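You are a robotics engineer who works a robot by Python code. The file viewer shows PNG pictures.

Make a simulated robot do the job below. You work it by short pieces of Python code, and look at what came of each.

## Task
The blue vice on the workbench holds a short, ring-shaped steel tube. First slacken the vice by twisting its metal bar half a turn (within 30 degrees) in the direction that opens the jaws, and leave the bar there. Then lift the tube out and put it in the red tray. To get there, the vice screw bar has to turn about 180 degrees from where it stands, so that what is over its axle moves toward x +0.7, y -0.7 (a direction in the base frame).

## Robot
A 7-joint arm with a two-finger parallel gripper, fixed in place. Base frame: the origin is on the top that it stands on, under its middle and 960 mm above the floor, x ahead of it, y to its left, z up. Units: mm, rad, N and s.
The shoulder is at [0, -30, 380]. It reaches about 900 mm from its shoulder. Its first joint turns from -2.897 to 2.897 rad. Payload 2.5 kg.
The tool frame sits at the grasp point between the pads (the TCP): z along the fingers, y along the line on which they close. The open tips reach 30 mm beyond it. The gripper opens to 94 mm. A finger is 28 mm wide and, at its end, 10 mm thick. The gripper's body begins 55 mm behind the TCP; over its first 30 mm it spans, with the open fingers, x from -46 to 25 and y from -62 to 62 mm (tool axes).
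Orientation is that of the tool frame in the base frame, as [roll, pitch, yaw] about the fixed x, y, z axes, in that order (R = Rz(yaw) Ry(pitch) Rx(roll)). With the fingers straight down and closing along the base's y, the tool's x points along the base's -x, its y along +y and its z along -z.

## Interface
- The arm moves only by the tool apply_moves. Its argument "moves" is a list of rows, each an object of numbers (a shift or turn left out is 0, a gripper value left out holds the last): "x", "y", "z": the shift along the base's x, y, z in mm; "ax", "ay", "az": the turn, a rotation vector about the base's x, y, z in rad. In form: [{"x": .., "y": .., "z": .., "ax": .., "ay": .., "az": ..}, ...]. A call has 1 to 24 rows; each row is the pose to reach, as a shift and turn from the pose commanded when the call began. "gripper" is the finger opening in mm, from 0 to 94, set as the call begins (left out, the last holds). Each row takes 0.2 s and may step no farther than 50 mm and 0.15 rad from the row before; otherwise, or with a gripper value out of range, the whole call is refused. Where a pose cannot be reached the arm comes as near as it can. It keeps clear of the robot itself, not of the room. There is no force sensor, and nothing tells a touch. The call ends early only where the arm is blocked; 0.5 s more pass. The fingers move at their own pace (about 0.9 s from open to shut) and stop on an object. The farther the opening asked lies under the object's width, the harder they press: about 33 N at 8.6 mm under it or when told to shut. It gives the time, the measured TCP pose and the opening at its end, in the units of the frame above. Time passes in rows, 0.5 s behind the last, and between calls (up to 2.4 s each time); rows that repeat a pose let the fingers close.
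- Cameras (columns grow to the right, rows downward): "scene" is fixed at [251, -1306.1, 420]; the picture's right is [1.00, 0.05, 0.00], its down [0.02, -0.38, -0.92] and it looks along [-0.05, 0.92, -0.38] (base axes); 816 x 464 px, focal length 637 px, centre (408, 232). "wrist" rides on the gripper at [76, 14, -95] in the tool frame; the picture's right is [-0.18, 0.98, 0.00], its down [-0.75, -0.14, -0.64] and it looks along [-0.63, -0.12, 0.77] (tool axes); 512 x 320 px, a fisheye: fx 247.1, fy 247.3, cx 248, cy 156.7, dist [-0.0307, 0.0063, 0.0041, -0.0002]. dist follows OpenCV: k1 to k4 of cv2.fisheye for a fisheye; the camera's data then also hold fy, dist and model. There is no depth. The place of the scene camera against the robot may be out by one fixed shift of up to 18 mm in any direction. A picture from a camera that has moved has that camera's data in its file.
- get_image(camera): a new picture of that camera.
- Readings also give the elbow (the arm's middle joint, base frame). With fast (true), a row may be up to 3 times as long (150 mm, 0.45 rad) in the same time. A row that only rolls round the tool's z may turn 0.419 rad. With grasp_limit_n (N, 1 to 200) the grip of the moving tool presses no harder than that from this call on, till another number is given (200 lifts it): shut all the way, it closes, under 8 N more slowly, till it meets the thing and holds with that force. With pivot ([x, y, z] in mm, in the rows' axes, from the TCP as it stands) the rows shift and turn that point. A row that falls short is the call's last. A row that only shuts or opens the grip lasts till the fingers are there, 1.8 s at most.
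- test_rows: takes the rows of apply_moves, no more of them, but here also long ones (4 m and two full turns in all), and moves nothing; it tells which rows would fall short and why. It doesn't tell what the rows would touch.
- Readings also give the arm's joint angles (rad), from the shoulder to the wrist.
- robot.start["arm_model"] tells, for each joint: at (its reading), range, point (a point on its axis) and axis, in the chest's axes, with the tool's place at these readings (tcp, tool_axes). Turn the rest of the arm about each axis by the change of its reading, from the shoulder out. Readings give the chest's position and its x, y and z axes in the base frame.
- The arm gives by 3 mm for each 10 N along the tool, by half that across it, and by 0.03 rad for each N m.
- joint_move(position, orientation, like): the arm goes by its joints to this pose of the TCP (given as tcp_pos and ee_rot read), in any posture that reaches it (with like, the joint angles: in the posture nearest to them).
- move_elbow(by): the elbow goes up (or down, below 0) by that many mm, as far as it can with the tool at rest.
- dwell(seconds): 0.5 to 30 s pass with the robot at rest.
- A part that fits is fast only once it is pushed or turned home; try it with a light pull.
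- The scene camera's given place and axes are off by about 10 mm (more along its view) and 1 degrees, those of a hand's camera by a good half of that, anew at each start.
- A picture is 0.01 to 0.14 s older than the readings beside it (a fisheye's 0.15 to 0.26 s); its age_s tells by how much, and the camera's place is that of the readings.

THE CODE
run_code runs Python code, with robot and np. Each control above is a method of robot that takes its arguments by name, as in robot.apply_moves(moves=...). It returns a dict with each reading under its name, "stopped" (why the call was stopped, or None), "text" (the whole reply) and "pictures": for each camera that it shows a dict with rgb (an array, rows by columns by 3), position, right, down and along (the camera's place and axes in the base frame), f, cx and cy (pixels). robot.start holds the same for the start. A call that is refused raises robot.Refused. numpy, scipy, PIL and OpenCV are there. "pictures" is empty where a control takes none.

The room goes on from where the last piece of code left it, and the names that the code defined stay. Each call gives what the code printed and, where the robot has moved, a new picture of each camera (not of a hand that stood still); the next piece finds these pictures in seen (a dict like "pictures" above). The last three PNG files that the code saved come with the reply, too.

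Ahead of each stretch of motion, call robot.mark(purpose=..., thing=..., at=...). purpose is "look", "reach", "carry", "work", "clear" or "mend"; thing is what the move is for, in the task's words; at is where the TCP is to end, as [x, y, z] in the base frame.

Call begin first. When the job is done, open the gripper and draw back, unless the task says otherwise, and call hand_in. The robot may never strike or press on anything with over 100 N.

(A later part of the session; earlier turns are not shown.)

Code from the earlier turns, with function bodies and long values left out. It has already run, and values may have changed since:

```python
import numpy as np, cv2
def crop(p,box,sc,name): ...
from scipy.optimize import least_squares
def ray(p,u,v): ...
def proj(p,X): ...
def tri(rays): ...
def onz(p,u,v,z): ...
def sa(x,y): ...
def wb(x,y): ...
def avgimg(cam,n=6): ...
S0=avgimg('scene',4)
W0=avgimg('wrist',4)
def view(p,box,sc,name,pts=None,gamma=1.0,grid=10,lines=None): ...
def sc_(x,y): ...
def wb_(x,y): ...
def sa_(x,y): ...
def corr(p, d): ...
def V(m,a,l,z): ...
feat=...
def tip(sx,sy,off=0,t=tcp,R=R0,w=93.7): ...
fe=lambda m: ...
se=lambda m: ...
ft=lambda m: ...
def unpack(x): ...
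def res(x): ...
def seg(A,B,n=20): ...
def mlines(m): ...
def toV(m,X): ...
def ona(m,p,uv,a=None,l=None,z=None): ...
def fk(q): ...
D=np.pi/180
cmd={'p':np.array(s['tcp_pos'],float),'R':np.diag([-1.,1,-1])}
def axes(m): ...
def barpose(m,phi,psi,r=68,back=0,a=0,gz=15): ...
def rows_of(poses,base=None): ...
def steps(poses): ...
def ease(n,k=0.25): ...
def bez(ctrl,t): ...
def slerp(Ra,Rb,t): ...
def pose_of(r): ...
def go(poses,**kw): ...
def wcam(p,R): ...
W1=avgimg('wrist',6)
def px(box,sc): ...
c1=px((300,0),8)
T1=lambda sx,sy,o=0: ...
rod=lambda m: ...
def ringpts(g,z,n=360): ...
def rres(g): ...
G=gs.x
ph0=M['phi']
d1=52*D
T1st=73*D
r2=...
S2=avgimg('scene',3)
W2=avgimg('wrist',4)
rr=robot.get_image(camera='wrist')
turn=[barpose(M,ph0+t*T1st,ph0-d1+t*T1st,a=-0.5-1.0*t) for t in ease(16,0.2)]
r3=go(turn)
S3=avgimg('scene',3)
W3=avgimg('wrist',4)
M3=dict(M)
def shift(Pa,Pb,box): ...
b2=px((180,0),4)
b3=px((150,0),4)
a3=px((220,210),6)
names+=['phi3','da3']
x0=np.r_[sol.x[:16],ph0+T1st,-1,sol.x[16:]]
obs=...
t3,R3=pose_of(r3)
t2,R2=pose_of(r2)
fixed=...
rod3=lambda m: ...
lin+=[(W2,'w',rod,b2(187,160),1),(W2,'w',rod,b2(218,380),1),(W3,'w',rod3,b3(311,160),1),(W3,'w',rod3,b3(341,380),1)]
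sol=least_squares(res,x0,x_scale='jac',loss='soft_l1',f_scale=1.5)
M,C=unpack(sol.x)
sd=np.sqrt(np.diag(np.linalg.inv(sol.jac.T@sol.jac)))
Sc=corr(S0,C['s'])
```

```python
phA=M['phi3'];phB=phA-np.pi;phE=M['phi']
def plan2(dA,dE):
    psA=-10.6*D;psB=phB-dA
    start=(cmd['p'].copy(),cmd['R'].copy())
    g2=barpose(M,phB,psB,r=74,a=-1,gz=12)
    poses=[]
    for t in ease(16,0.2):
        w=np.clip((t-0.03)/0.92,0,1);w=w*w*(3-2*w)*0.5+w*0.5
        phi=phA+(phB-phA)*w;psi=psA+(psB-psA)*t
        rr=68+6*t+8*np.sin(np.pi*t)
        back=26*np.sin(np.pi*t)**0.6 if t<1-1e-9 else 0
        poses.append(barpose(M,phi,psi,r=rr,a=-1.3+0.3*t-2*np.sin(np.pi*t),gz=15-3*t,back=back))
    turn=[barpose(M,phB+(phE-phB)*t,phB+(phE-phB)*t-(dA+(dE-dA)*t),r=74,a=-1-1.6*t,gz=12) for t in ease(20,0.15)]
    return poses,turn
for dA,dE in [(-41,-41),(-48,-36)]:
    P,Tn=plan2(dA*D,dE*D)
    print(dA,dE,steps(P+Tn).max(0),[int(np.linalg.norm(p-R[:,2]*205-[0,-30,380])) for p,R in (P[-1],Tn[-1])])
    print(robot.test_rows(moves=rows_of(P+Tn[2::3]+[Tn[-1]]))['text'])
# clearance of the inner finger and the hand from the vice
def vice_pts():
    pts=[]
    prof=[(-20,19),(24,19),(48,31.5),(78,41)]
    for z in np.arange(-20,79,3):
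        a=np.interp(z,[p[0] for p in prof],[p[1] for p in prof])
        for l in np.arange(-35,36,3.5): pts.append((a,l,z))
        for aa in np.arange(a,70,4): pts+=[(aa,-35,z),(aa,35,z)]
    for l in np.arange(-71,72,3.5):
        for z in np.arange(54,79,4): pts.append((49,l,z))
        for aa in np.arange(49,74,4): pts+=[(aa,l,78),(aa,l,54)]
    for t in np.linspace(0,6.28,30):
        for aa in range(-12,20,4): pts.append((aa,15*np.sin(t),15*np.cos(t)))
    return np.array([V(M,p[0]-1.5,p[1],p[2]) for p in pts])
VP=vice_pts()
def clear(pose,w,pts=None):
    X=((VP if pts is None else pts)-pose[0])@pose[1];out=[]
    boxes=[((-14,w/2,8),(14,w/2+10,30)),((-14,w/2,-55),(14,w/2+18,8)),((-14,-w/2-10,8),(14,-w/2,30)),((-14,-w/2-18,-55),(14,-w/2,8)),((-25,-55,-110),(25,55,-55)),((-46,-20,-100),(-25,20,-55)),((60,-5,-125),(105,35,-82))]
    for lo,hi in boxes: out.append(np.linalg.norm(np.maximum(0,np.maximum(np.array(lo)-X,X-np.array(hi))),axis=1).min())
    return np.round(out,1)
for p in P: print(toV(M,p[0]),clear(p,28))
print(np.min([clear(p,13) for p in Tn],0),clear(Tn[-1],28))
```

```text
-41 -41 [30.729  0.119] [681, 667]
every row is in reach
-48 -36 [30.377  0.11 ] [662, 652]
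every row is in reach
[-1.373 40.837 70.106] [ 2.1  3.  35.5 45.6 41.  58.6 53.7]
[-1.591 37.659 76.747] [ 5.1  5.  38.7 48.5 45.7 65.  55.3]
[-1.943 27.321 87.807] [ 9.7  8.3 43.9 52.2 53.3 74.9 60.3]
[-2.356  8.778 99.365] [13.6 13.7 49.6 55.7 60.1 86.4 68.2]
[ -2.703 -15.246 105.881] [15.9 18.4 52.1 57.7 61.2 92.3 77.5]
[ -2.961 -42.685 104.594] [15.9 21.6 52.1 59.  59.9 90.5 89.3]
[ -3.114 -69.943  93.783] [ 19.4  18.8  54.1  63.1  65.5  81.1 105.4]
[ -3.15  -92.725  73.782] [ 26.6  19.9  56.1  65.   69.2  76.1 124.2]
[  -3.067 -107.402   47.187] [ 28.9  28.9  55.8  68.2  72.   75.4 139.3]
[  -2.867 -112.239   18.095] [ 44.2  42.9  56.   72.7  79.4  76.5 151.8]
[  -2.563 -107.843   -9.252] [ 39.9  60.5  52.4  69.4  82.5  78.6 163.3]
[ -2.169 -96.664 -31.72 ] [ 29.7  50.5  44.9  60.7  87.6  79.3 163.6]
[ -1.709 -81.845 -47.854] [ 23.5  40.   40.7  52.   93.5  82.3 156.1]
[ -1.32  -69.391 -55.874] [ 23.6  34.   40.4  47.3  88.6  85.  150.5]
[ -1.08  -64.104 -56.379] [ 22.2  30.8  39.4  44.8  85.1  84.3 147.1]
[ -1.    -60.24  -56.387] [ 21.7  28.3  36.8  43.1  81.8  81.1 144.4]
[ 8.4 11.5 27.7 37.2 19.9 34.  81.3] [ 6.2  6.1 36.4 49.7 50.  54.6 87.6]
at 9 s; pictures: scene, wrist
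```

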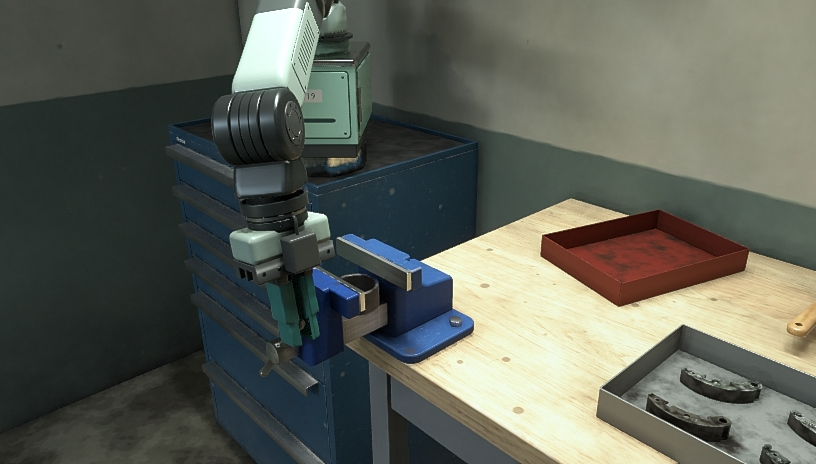

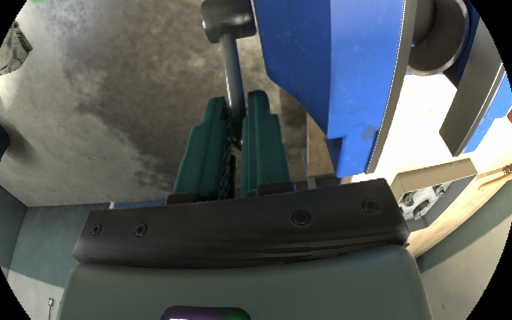

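```python
P,Tn=plan2(-48*D,-38*D)
robot.mark(purpose='reach',thing="the other end of the vice's metal bar",at=[float(v) for v in P[-1][0]])
r=go([(cmd['p'].copy(),cmd['R'].copy())],gripper=25)
r4=go(P)
S4=avgimg('scene',3);W4=avgimg('wrist',4)
M4=dict(M);M4['phi']=M['phi3']
view(S4,(170,270,350,420),7,'a.png',None,0.7,10,[proj(Sc,l) for l in mlines(M4)[:9]])
view(W4,(150,0,400,210),5,'b.png',proj(corr(W4,C['w']),[feat[k](M) for k in('hub','b1_3','b2_3')]),0.6,10)
```

```text
t: 10.4
tcp_pos: [98.4, -713.8, 53.0]
ee_rot: [3.141, 0.181, 2.355]
width: 24.9
joint angles: [1.356, 1.443, -0.323, 0.707, 0.541, 0.911, -0.906]
elbow: [66.8, -389.7, 392.8]
joints allow a turn about the tool's z of: [4.014, -2.269]
chest position: [0.2, -0.6, 380.0]
chest axes: [[1.0, 0.0, 0.0], [0.0, 1.0, 0.0], [0.0, 0.0, 1.0]]
stopped None err(V) [ 0.86   0.155 -0.463] rot [ 0.003  0.002 -0.003]
t: 14.8
tcp_pos: [24.7, -641.4, -69.2]
ee_rot: [0.018, 1.553, -0.762]
width: 25.1
joint angles: [1.737, 1.944, -0.169, 0.826, 2.264, 1.478, -2.759]
elbow: [-60.1, -351.0, 213.1]
joints allow a turn about the tool's z of: [5.76, -0.349]
chest position: [0.2, -0.6, 380.0]
chest axes: [[1.0, 0.0, 0.0], [0.0, 1.0, 0.0], [0.0, 0.0, 1.0]]
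stopped None err(V) [-0.116  0.386  0.357] rot [0.004 0.003 0.002]
at 15 s; pictures: scene, wrist, a.png, b.png
```

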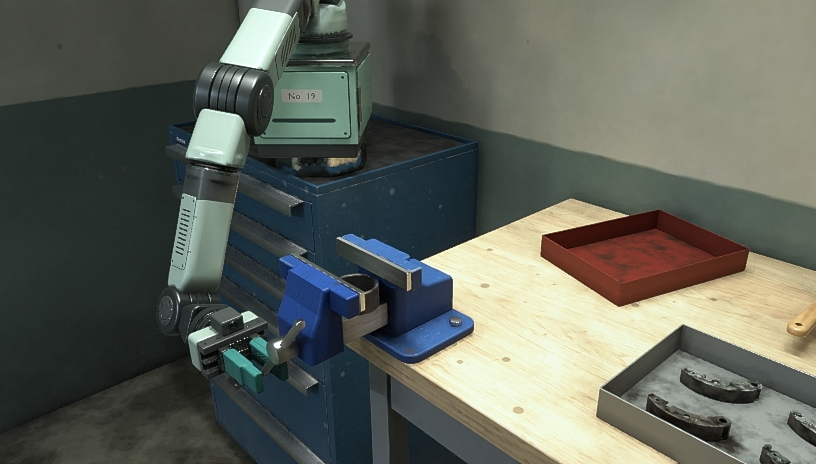

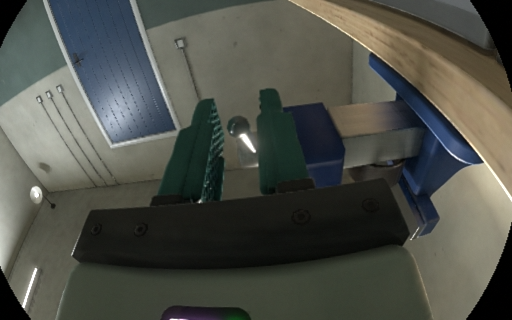

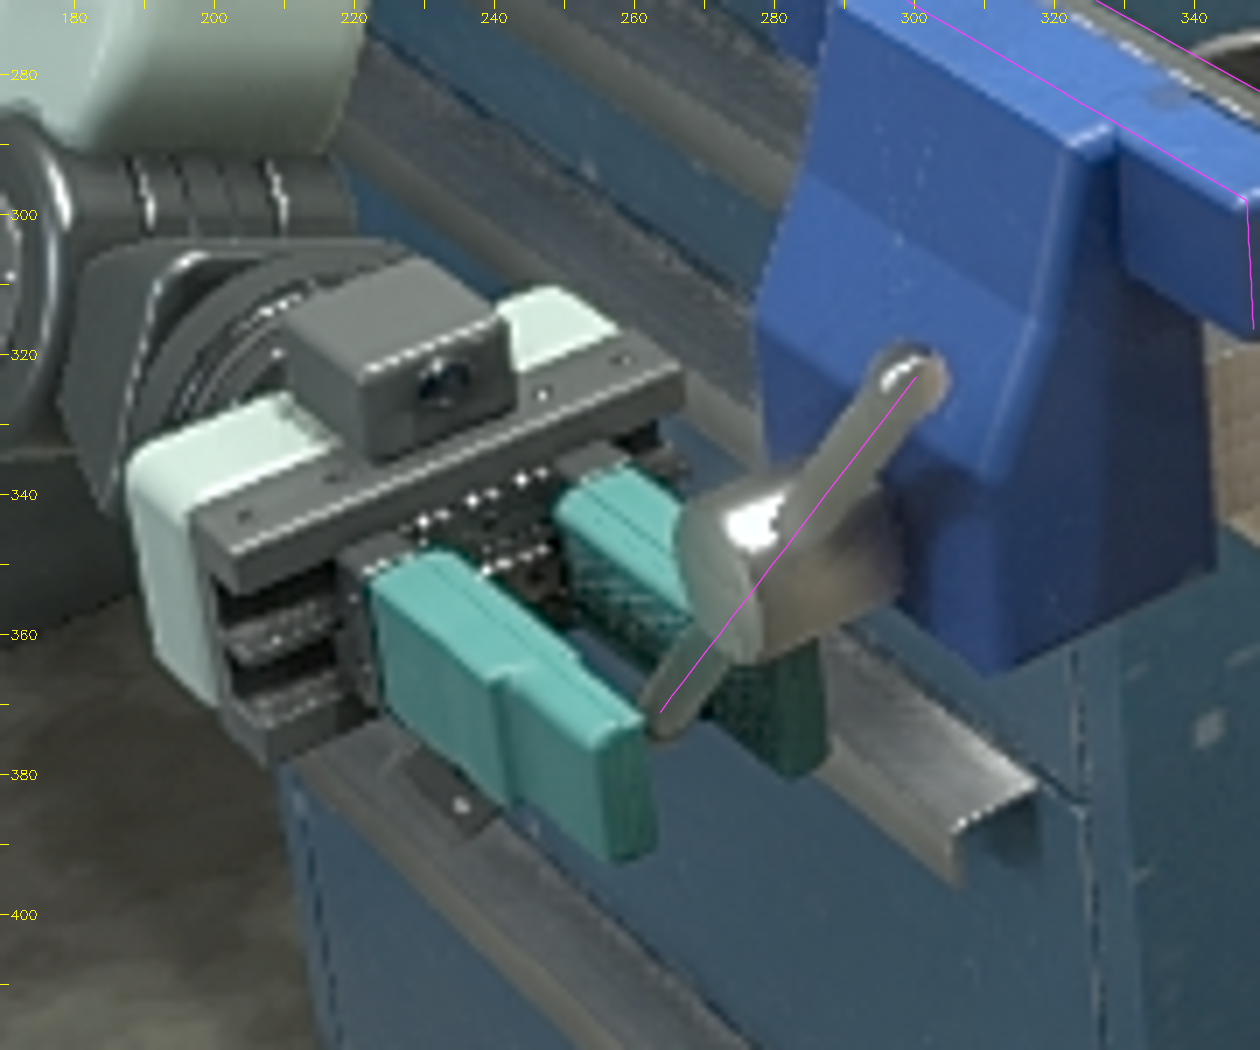

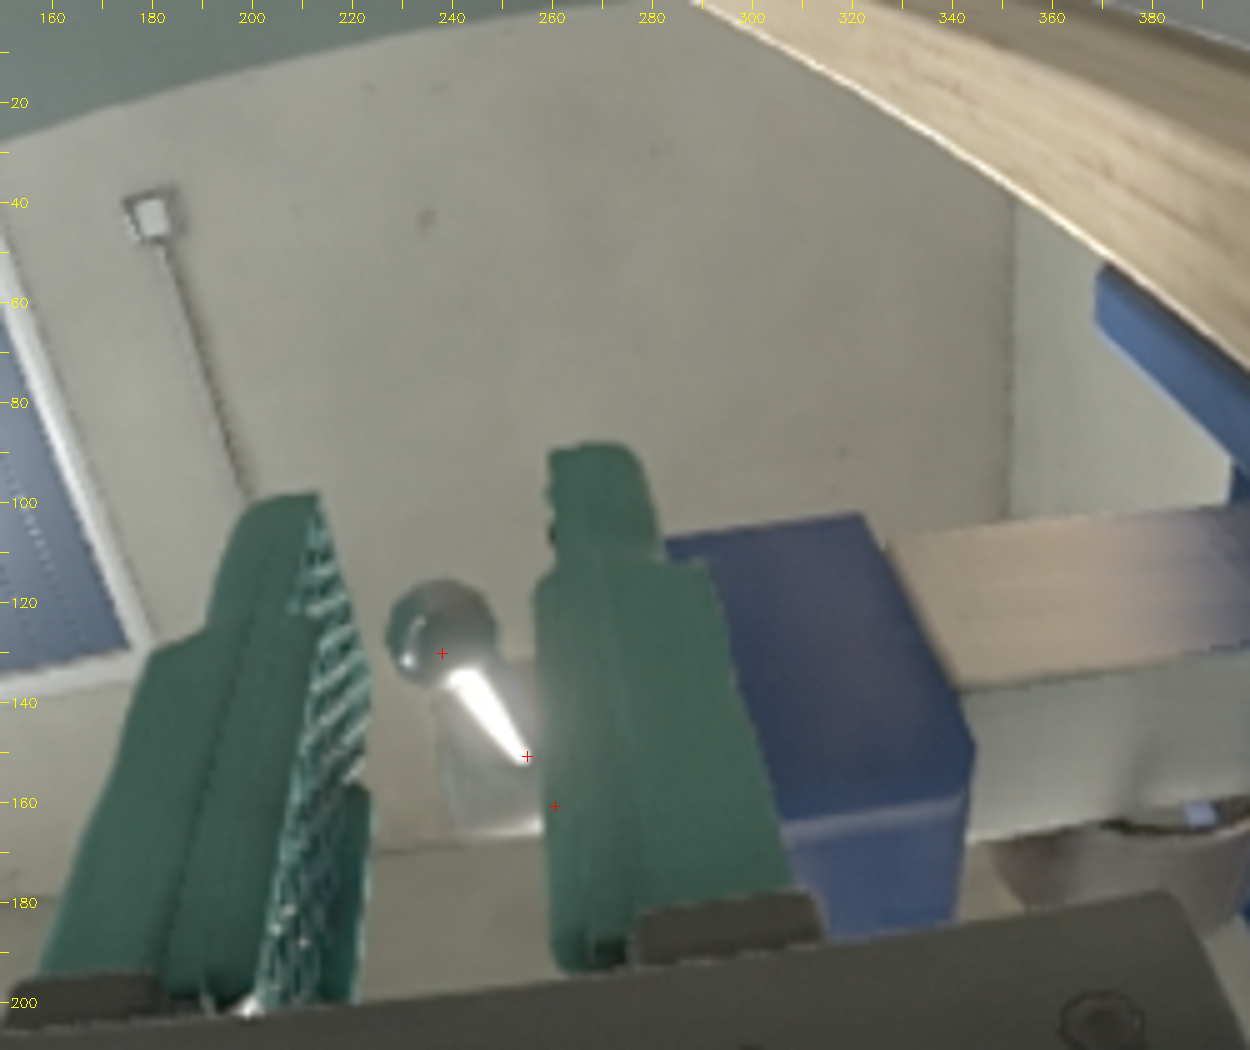

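```python
t=robot.test_rows(moves=rows_of(Tn))['text'];print(t)
if 'every row' in t:
    robot.mark(purpose='work',thing="the vice's metal bar",at=[float(v) for v in Tn[-1][0]])
    r=go([(cmd['p'].copy(),cmd['R'].copy())],gripper=0)
    if 9<r['width']<15:
        r5=go(Tn)
        S5=avgimg('scene',3);W5=avgimg('wrist',4)
        view(S5,(220,210,420,425),6,'a.png',None,0.7,10,[proj(Sc,l) for l in mlines(M)[:9]])
        view(W5,(150,0,512,210),4,'b.png',proj(corr(W5,C['w']),[feat[k](M) for k in('hub','b1','b2','jTn','mTn','mBn','fTn','fBn','fTp')]),0.7,10,[proj(corr(W5,C['w']),l) for l in [ringpts(G,G[3]),ringpts(G,G[4])]])
        print('moving jaw px',shift(S0,S5,(340,284,368,314)))
```

```text
every row is in reach
t: 15.6
tcp_pos: [24.5, -641.2, -68.6]
ee_rot: [0.033, 1.551, -0.748]
width: 12.5
joint angles: [1.737, 1.939, -0.169, 0.833, 2.264, 1.478, -2.761]
elbow: [-60.1, -355.9, 213.4]
joints allow a turn about the tool's z of: [5.76, -0.349]
chest position: [0.2, -0.6, 380.0]
chest axes: [[1.0, 0.0, 0.0], [0.0, 1.0, 0.0], [0.0, 0.0, 1.0]]
stopped None err(V) [-0.115  0.104  0.957] rot [0.003 0.002 0.001]
t: 19.8
tcp_pos: [39.7, -658.9, 60.6]
ee_rot: [-3.14, -0.122, 2.355]
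width: 12.5
joint angles: [1.155, 1.513, -0.942, 0.853, 0.967, 1.211, -1.056]
elbow: [120.2, -376.2, 378.8]
joints allow a turn about the tool's z of: [4.014, -2.094]
chest position: [0.2, -0.6, 380.0]
chest axes: [[1.0, 0.0, 0.0], [0.0, 1.0, 0.0001], [0.0, -0.0001, 1.0]]
stopped None err(V) [-0.368 -0.144 -1.529] rot [-0.     0.002 -0.005]
moving jaw px [-2.015  0.895]
at 20 s; pictures: scene, wrist, a.png, b.png
```

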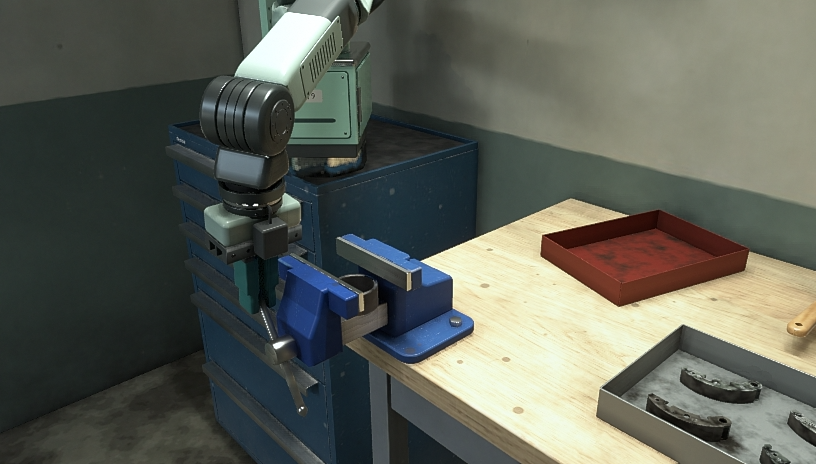

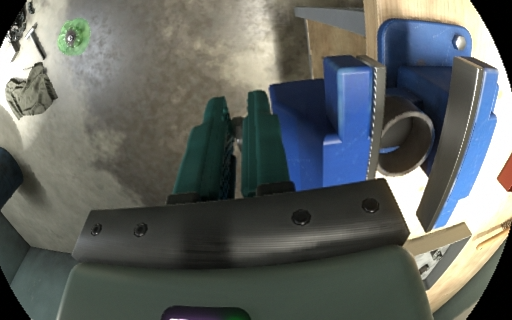

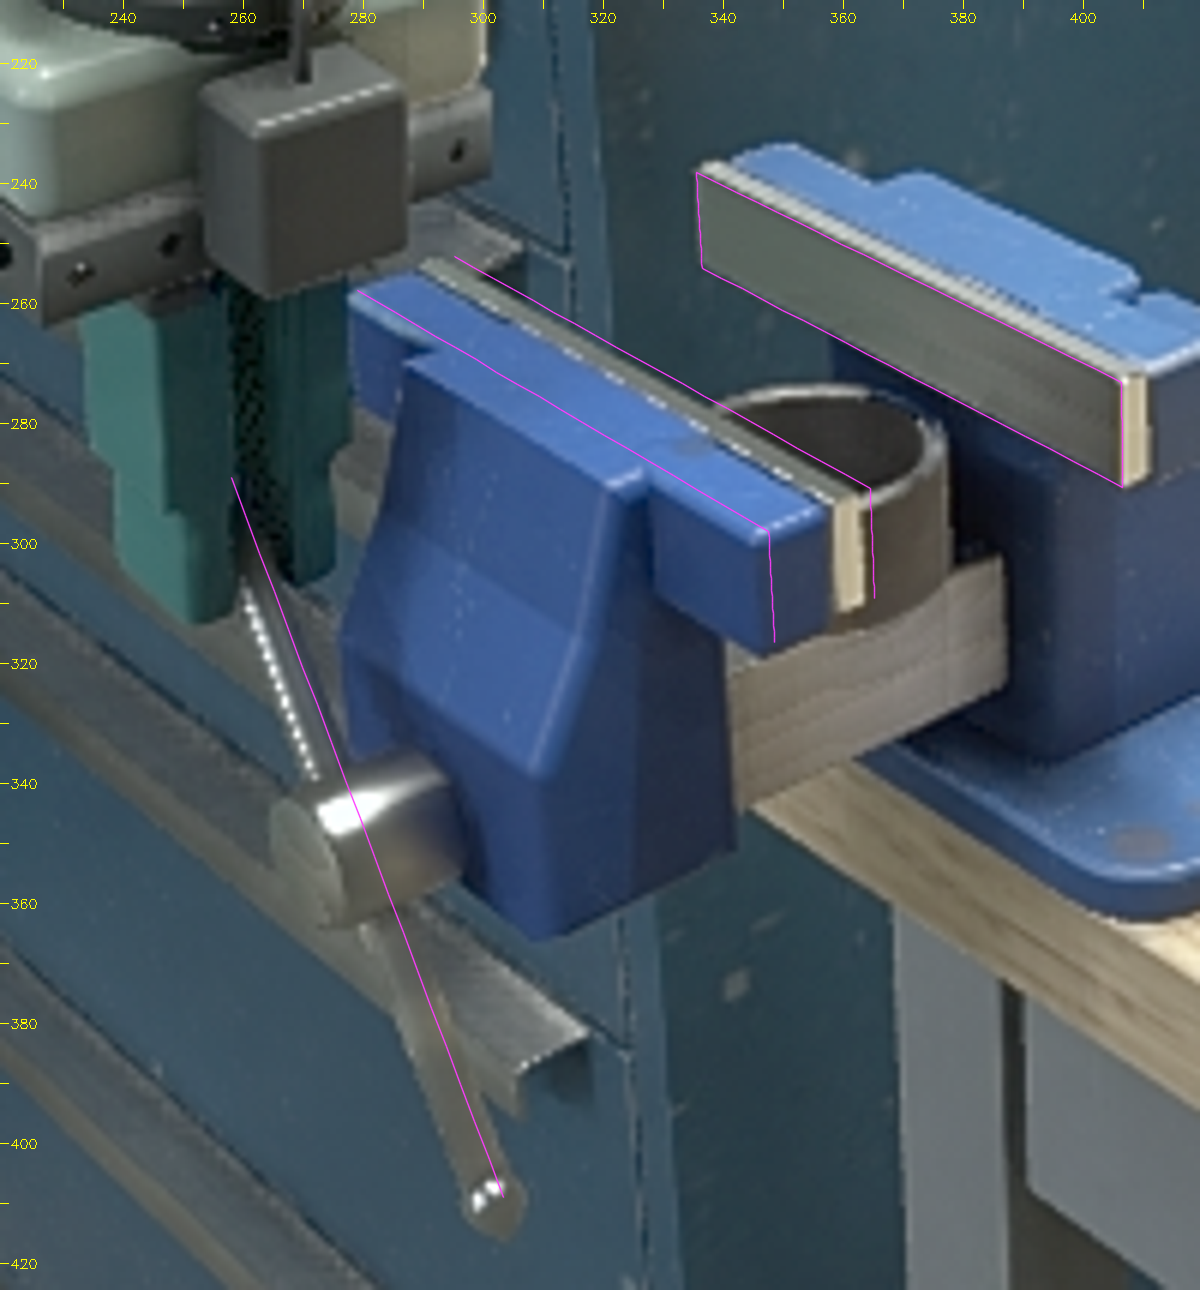

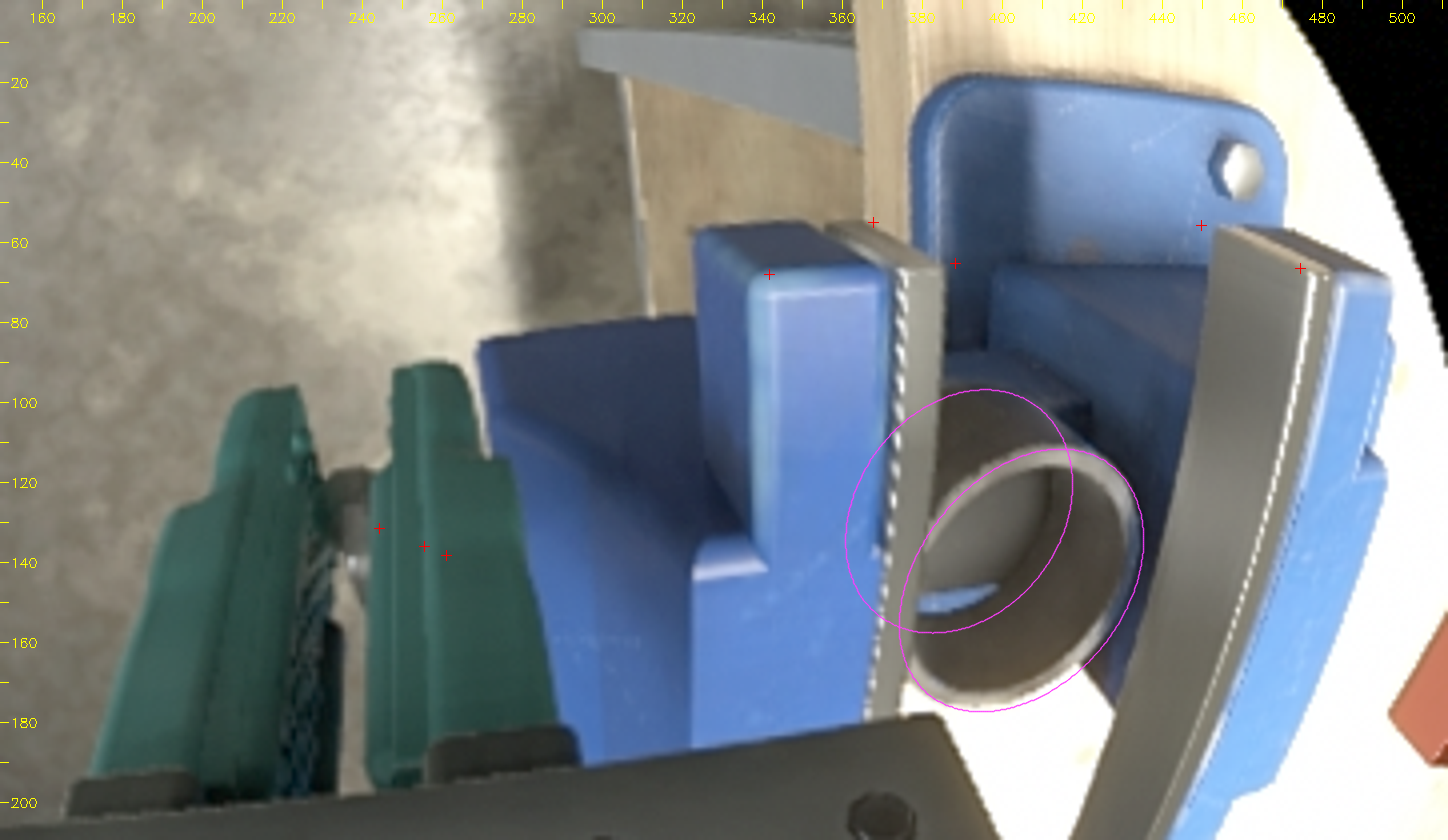

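```python
view(W5,(350,45,500,195),8,'a.png',None,0.8,10)
view(S5,(325,255,415,335),14,'b.png',None,0.6,10)
view(W5,(400,120,512,280),7,'c.png',None,1.0,10)
```

```text
at 20 s; pictures: a.png, b.png, c.png
```

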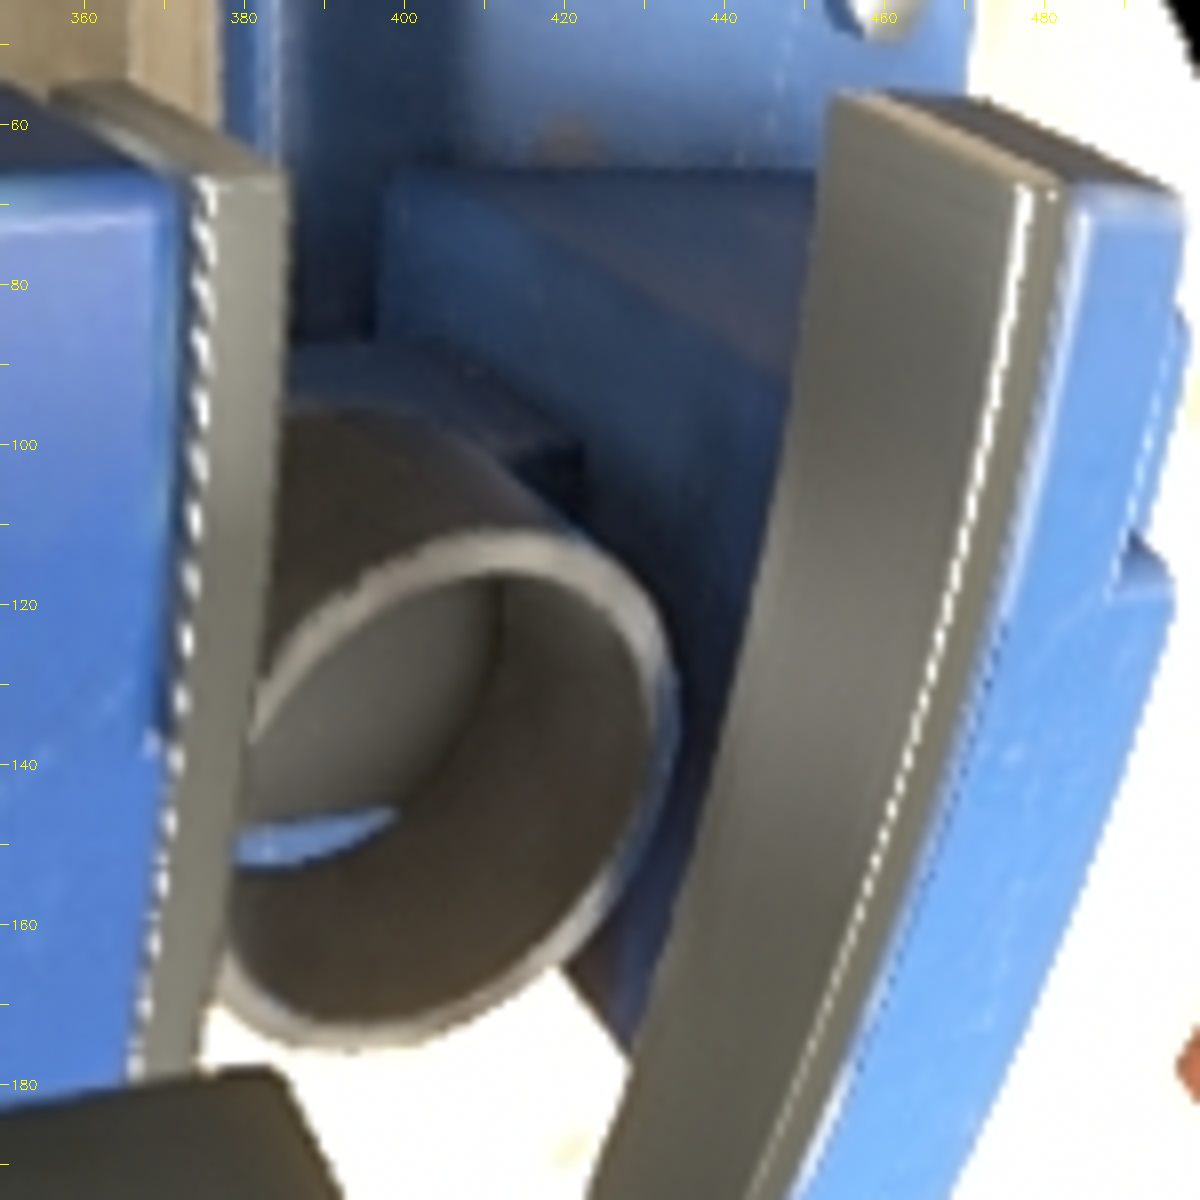

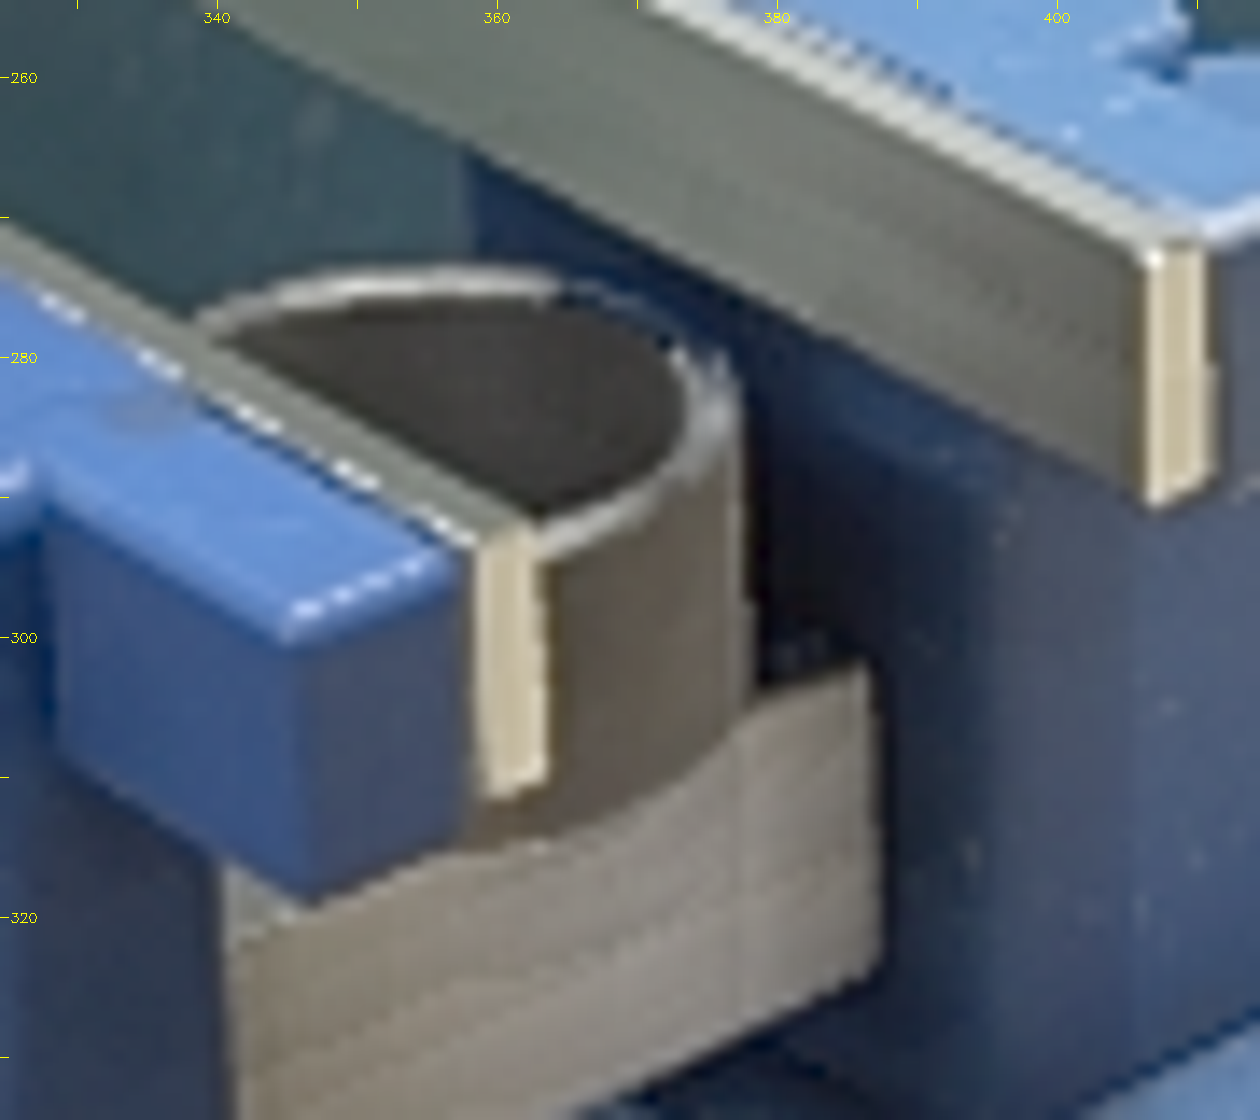

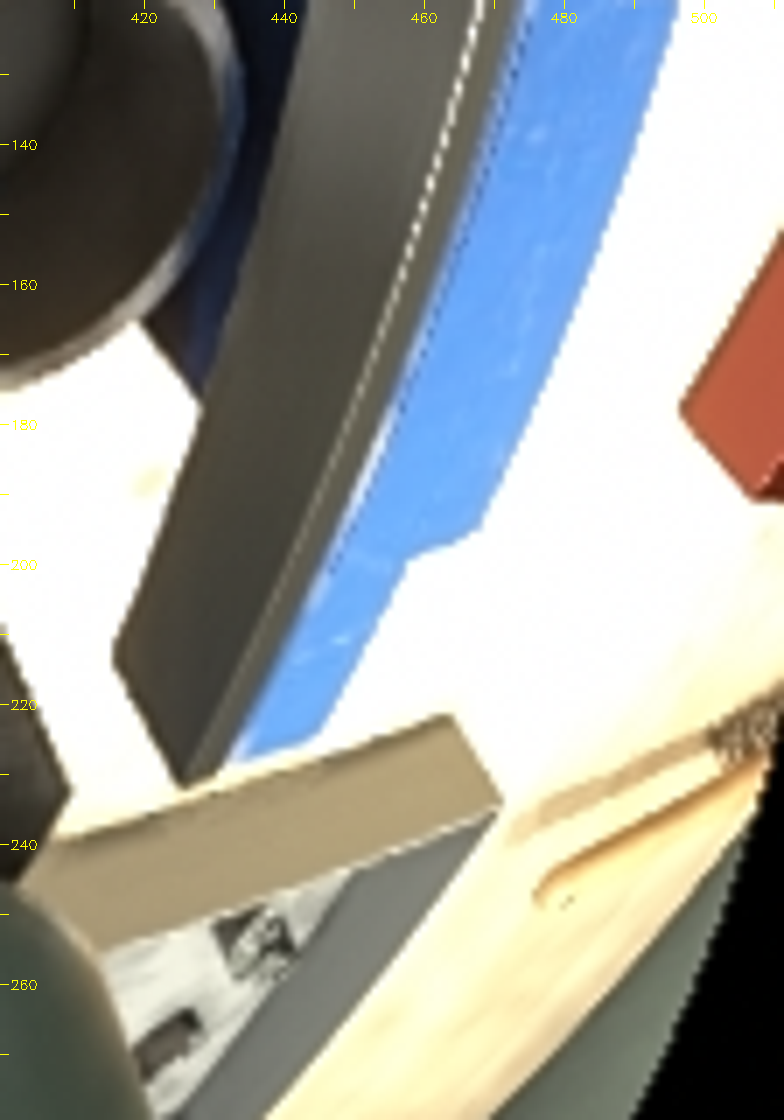

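```python
a5=px((350,45),8);s5=px((325,255),14);c5=px((400,120),7)
feat['mTn_5']=lambda m:V(m,m['am']+m['da5'],-m['hw'],m['zt']);feat['mBn_5']=lambda m:V(m,m['am']+m['da5'],-m['hw'],m['zb'])
feat['mTp_5']=lambda m:V(m,m['am']+m['da5'],m['hw'],m['zt']);feat['mBp_5']=lambda m:V(m,m['am']+m['da5'],m['hw'],m['zb'])
feat['trB']=lambda m:np.array([m['tx'],m['ty'],m['oz']+m['zbench']]);feat['trT']=lambda m:np.array([m['tx'],m['ty'],m['oz']+m['zbench']+m['th']])
obs+=[(W5,'w','mTn_5',a5(290,173),.7),(W5,'w','mBn_5',a5(135,80),1),(W5,'w','fBn',a5(831,90),.7),(W5,'w','fTn',a5(1022,188),.7),(W5,'w','fBp',c5(110,660),.7),(W5,'w','fTp',c5(185,790),.7),
(S5,'s','mTp_5',s5(535,522),.5),(S5,'s','mBp_5',s5(550,780),.5),(W5,'w','trB',c5(677,408),1),(S0,'s','trB',np.array([500+477/4-.5,180+506/4-.5]),.7),(S0,'s','trT',np.array([500+484/4-.5,180+411/4-.5]),.7)]
obs=[o for o in obs if not(o[0] is S0 and o[2]=='mTn')]
extra=dict(da5=-3,tx=506,ty=-490,th=40,ra=112,rl=0,rr=28.5,rt=45,rb=17)
N0=len(names);xs=sol.x.copy();names+=list(extra)
Ws=[W0,W1,W2,W3,W5]
x0=np.r_[xs[:N0],list(extra.values()),xs[N0:],np.zeros(6*len(Ws))]
def circ(m,z,da=0,n=240):
    t=np.linspace(0,2*np.pi,n);A,Lv,Z=axes(m)
    return V(m,m['ra']+da,m['rl'],z)+m['rr']*(np.outer(np.cos(t),A)+np.outer(np.sin(t),Lv))
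def pdist(Q,uv):
    a=Q[:-1];d=Q[1:]-a;t=np.clip(((uv-a)*d).sum(1)/(d*d).sum(1),0,1);e=uv-(a+t[:,None]*d);i=np.argmin((e*e).sum(1))
    return (d[i,0]*e[i,1]-d[i,1]*e[i,0])/np.linalg.norm(d[i])
ringobs=[(W5,'w','rt',0,[a5(*q) for q in [(262,680),(350,590),(510,527),(640,590),(682,700),(640,860),(558,968),(450,1035),(350,1052),(250,1028)]]),
(W5,'w','rb',0,[a5(*q) for q in [(330,408),(420,420)]]),
(S5,'s','rt',0,[s5(*q) for q in [(200,315),(300,277),(450,264),(600,282),(742,400),(640,525),(560,558)]]),
(S5,'s','rb',0,[s5(*q) for q in [(750,708),(660,797),(550,842),(465,852)]]),
(W1,'w','rt',1,[c1(*q) for q in [(280,352),(400,382),(560,402),(700,398),(758,378)]])]
def res2(x):
    m,c=unpack(x);nu=x[len(names)+12:].reshape(-1,6);r=[];cache={}
    def cam(p,k):
        if id(p) not in cache:
            d=c[k].copy()
            for i,w in enumerate(Ws):
                if w is p: d=d+nu[i]
            cache[id(p)]=corr(p,d)
        return cache[id(p)]
    for p,k,f,uv,sg in obs: r+=list((proj(cam(p,k),feat[f](m))[0]-uv)/sg)
    for p,k,X,uv,sg in fixed: r+=list((proj(corr(p,c[k]),X)[0]-uv)/sg)
    for p,k,f,uv,sg in lin:
        q=cam(p,k);o,d=ray(q,*uv);A,B=f(m);n=np.cross(A-o,B-o);n/=np.linalg.norm(n);r.append(n@d*q['f']/sg)
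    for p,k,z,early,uvs in ringobs:
        Q=proj(cam(p,k),circ(m,m[z],-m['da5']*early));r+=[pdist(Q,uv)/0.6 for uv in uvs]
    r+=list(c['s'][:3]/np.array([10,10,14]))+list(c['s'][3:]/0.012)+list(c['w'][:3]/3.5)+list(c['w'][3:]/0.007)
    r+=list((nu/np.array([.6,.6,.6,.003,.003,.003])).ravel())+[(m['da5']+2.95)/0.2]
    return np.array(r)
sol2=least_squares(res2,x0,x_scale='jac',loss='soft_l1',f_scale=1.5);M,C=unpack(sol2.x)
sd=np.sqrt(np.diag(np.linalg.inv(sol2.jac.T@sol2.jac)))
print({n:(round(float(M[n]),2),round(float(e),2)) for n,e in zip(names,sd)})
print(C,sol2.cost,np.abs(sol2.fun).max())
Sc=corr(S0,C['s']);zb=M['oz']+M['zbench']
tray=[onz(Sc,500+x/4-.5,180+y/4-.5,zb) for x,y in [(163,303),(477,506),(980,360),(622,196)]];print(zb,tray)
print('gap',M['am']+M['da5'],M['af'],'ring',M['ra']-M['rr'],M['ra']+M['rr'])
```

```text
{'ox': (68.42, 0.42), 'oy': (-683.14, 0.65), 'oz': (-13.17, 0.73), 'yaw': (0.79, 0.0), 'phi': (-0.54, 0.02), 'L': (75.39, 0.68), 'am': (73.23, 0.46), 'af': (137.14, 0.68), 'hw': (70.31, 0.32), 'zt': (78.0, 0.74), 'zb': (54.4, 0.72), 'aj': (49.08, 0.63), 'hf': (-11.38, 1.87), 'zbench': (-47.48, 1.71), 'aedge': (131.77, 1.75), 'lbench': (-131.37, 1.92), 'phi3': (0.71, 0.01), 'da3': (-1.55, 0.51), 'da5': (-2.87, 0.19), 'tx': (512.78, 3.16), 'ty': (-488.45, 3.01), 'th': (39.3, 1.57), 'ra': (112.01, 0.65), 'rl': (-0.26, 0.33), 'rr': (28.63, 0.22), 'rt': (44.82, 0.69), 'rb': (16.18, 0.8)}
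{'s': array([ 2.014,  9.665,  2.967, -0.018, -0.004,  0.01 ]), 'w': array([ 2.751,  2.303, -0.663, -0.014,  0.01 , -0.004])} 44.28688277733673 2.3649068524946415
-60.64335983843205 [array([ 424.687, -319.358,  -60.643]), array([ 514.14 , -487.449,  -60.643]), array([ 744.665, -363.872,  -60.643]), array([ 652.733, -198.275,  -60.643])]
gap 70.35868034292557 137.14294370392912 ring 83.370592806547 140.63968889639543
at 20 s; pictures: none, as the robot has not moved
```

```python
A,Lv,Z=axes(M)
Rg=np.stack([-A,np.cross(-Z,-A),-Z],1)
pts=list(VP)
for l in np.arange(-71,72,3.5):
    for z in np.arange(54,79,4): pts+=[V(M,M['af'],l,z),V(M,70.4,l,z)]
    for aa in np.arange(M['af'],170,4): pts.append(V(M,aa,l,78))
for l in np.arange(-40,41,4):
    for z in np.arange(-30,55,4): pts+=[V(M,146,l,z),V(M,67,l,z)]
for l in np.arange(-20,21,4):
    for aa in np.arange(68,146,4): pts.append(V(M,aa,l,16))
VP2=np.array(pts);RP=np.r_[circ(M,M['rt'],n=60),circ(M,30,n=60),circ(M,M['rb'],n=60)]
BP=np.array([V(M,-3,r*np.sin(M['phi']),r*np.cos(M['phi'])) for r in np.arange(-75,77,3)])
p0=cmd['p'].copy();Ra=cmd['R'].copy();v0=toV(M,p0)
upv=np.array([v0[0]+1,v0[1]+6,122])
up=[(V(M,*(v0+(upv-v0)*t)),slerp(Ra,barpose(M,0,0)[1],t*0.7)) for t in ease(4,0.4)]
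gp=V(M,M['ra']-0.5,M['rl'],M['rb']+4+30)
ctrl=[up[-1][0],V(M,15,-18,150),V(M,110,0,165),V(M,M['ra']-1,0,150),V(M,M['ra']-0.5,M['rl'],110),gp]
ts=ease(19,0.2);rt=np.r_[ease(13,0.2),np.ones(6)]
over=[(bez(ctrl,t),slerp(up[-1][1],Rg,u)) for t,u in zip(ts,rt)]
print(steps(up+over).max(0))
for p in up: print(toV(M,p[0]),clear(p,25,VP2).min(),clear(p,25,BP).min())
for p,u in zip(over,rt): print(toV(M,p[0]),round(u,2),clear(p,78,VP2).min(),clear(p,78,BP).min(),clear(p,78,RP).min())
print(robot.test_rows(moves=rows_of(up+over))['text'])
```

```text
[17.662  0.15 ]
[ -2.612 -36.558  81.133] 9.1 12.1
[ -2.237 -34.308  98.647] 15.2 12.6
[ -1.862 -32.058 116.162] 20.5 24.8
[ -1.737 -31.308 122.   ] 23.8 30.1
[ -0.955 -30.729 123.201] 0.02 14.7 47.2 61.0
[  2.027 -28.958 126.682] 0.07 18.3 47.9 62.2
[  8.757 -25.943 132.035] 0.17 23.8 48.9 64.3
[ 20.741 -21.73  138.475] 0.26 30.3 51.3 67.1
[ 35.49  -17.368 143.9  ] 0.36 36.0 57.7 70.5
[ 50.529 -13.402 147.526] 0.45 40.1 67.8 73.2
[ 64.718  -9.949 149.22 ] 0.55 40.7 79.7 74.6
[ 77.295  -7.068 148.884] 0.64 40.4 91.9 74.3
[ 87.824  -4.774 146.455] 0.74 38.2 103.1 72.0
[ 96.143  -3.041 141.897] 0.83 33.8 107.0 67.8
[102.306  -1.813 135.203] 0.93 29.4 104.3 61.1
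[106.538  -1.012 126.388] 0.98 23.9 101.9 52.5
[109.174  -0.549 115.487] 1.0 15.8 100.4 41.9
[110.612  -0.327 102.551] 1.0 12.5 100.0 29.6
[111.256  -0.255  87.647] 1.0 11.9 100.3 16.5
[111.459  -0.253  72.243] 1.0 11.7 90.5 10.4
[111.498  -0.26   60.293] 1.0 11.6 78.6 10.4
[111.505  -0.263  52.756] 1.0 11.6 71.1 10.4
[111.505  -0.263  50.184] 1.0 11.6 68.6 10.4
every row is in reach
at 20 s; pictures: scene, wrist
```

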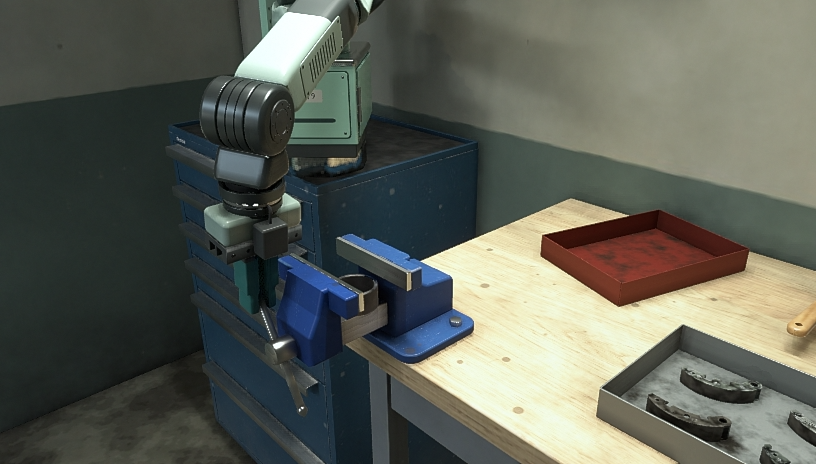

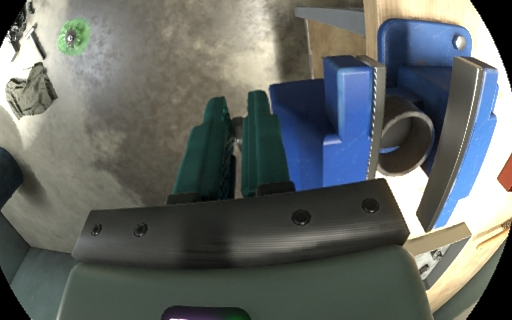

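```python
ts=ease(20,0.2);rt=np.r_[ease(14,0.2),np.ones(6)]
over=[(bez(ctrl,t),slerp(up[-1][1],Rg,u)) for t,u in zip(ts,rt)]
print(steps(up+over).max(0),min(clear(p,78,VP2).min() for p in over))
robot.mark(purpose='clear',thing="the vice's metal bar",at=[float(v) for v in up[-1][0]])
r=go([(cmd['p'].copy(),cmd['R'].copy())],gripper=25)
r=go(up)
robot.mark(purpose='reach',thing="the steel tube",at=[float(v) for v in gp])
r6=go(over,gripper=78)
S6=avgimg('scene',3);W6=avgimg('wrist',4)
M5=dict(M);M5['am']+=M['da5']
W6c=corr(W6,C['w']);Sc=corr(S0,C['s'])
view(S6,(240,190,440,425),5,'a.png',None,0.7,10,[proj(Sc,l) for l in mlines(M5)[:9]])
view(W6,(110,0,400,220),5,'b.png',None,0.7,10,[proj(W6c,l) for l in [circ(M,M['rt'])]+mlines(M5)[:6]])
```

```text
[17.662  0.14 ] 11.6
t: 20.6
tcp_pos: [41.0, -658.5, 63.4]
ee_rot: [-3.14, -0.122, 2.355]
width: 24.8
joint angles: [1.154, 1.51, -0.944, 0.853, 0.965, 1.213, -1.054]
elbow: [121.0, -375.1, 380.9]
joints allow a turn about the tool's z of: [4.014, -2.094]
chest position: [0.2, -0.6, 380.0]
chest axes: [[1.0, 0.0, 0.0], [0.0, 1.0, 0.0], [0.0, 0.0, 1.0]]
stopped None err(V) [0.833 0.495 1.271] rot [-0.     0.002 -0.005]
t: 21.8
tcp_pos: [44.7, -662.2, 107.6]
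ee_rot: [3.139, -0.041, 2.356]
width: 24.8
joint angles: [1.121, 1.403, -0.953, 0.977, 1.012, 1.199, -1.14]
elbow: [127.8, -372.0, 419.7]
joints allow a turn about the tool's z of: [4.189, -2.618]
chest position: [0.2, -0.6, 380.0]
chest axes: [[1.0, 0.0, 0.0], [0.0, 1.0, 0.0], [0.0, 0.0, 1.0]]
stopped None err(V) [-0.175 -0.272 -1.234] rot [ 0.005  0.001 -0.003]
t: 26.1
tcp_pos: [148.0, -604.4, 37.7]
ee_rot: [3.141, -0.003, -2.36]
width: 78.1
joint angles: [0.981, 1.339, -0.642, 1.22, 0.878, 0.859, -2.602]
elbow: [180.5, -344.0, 435.8]
joints allow a turn about the tool's z of: [5.76, -1.396]
chest position: [0.2, -0.6, 380.0]
chest axes: [[1.0, 0.0, 0.0], [0.0, 1.0, 0.0], [0.0, 0.0, 1.0]]
stopped None err(V) [0.447 1.038 0.682] rot [-0.002  0.003 -0.005]
at 26 s; pictures: scene, wrist, a.png, b.png
```

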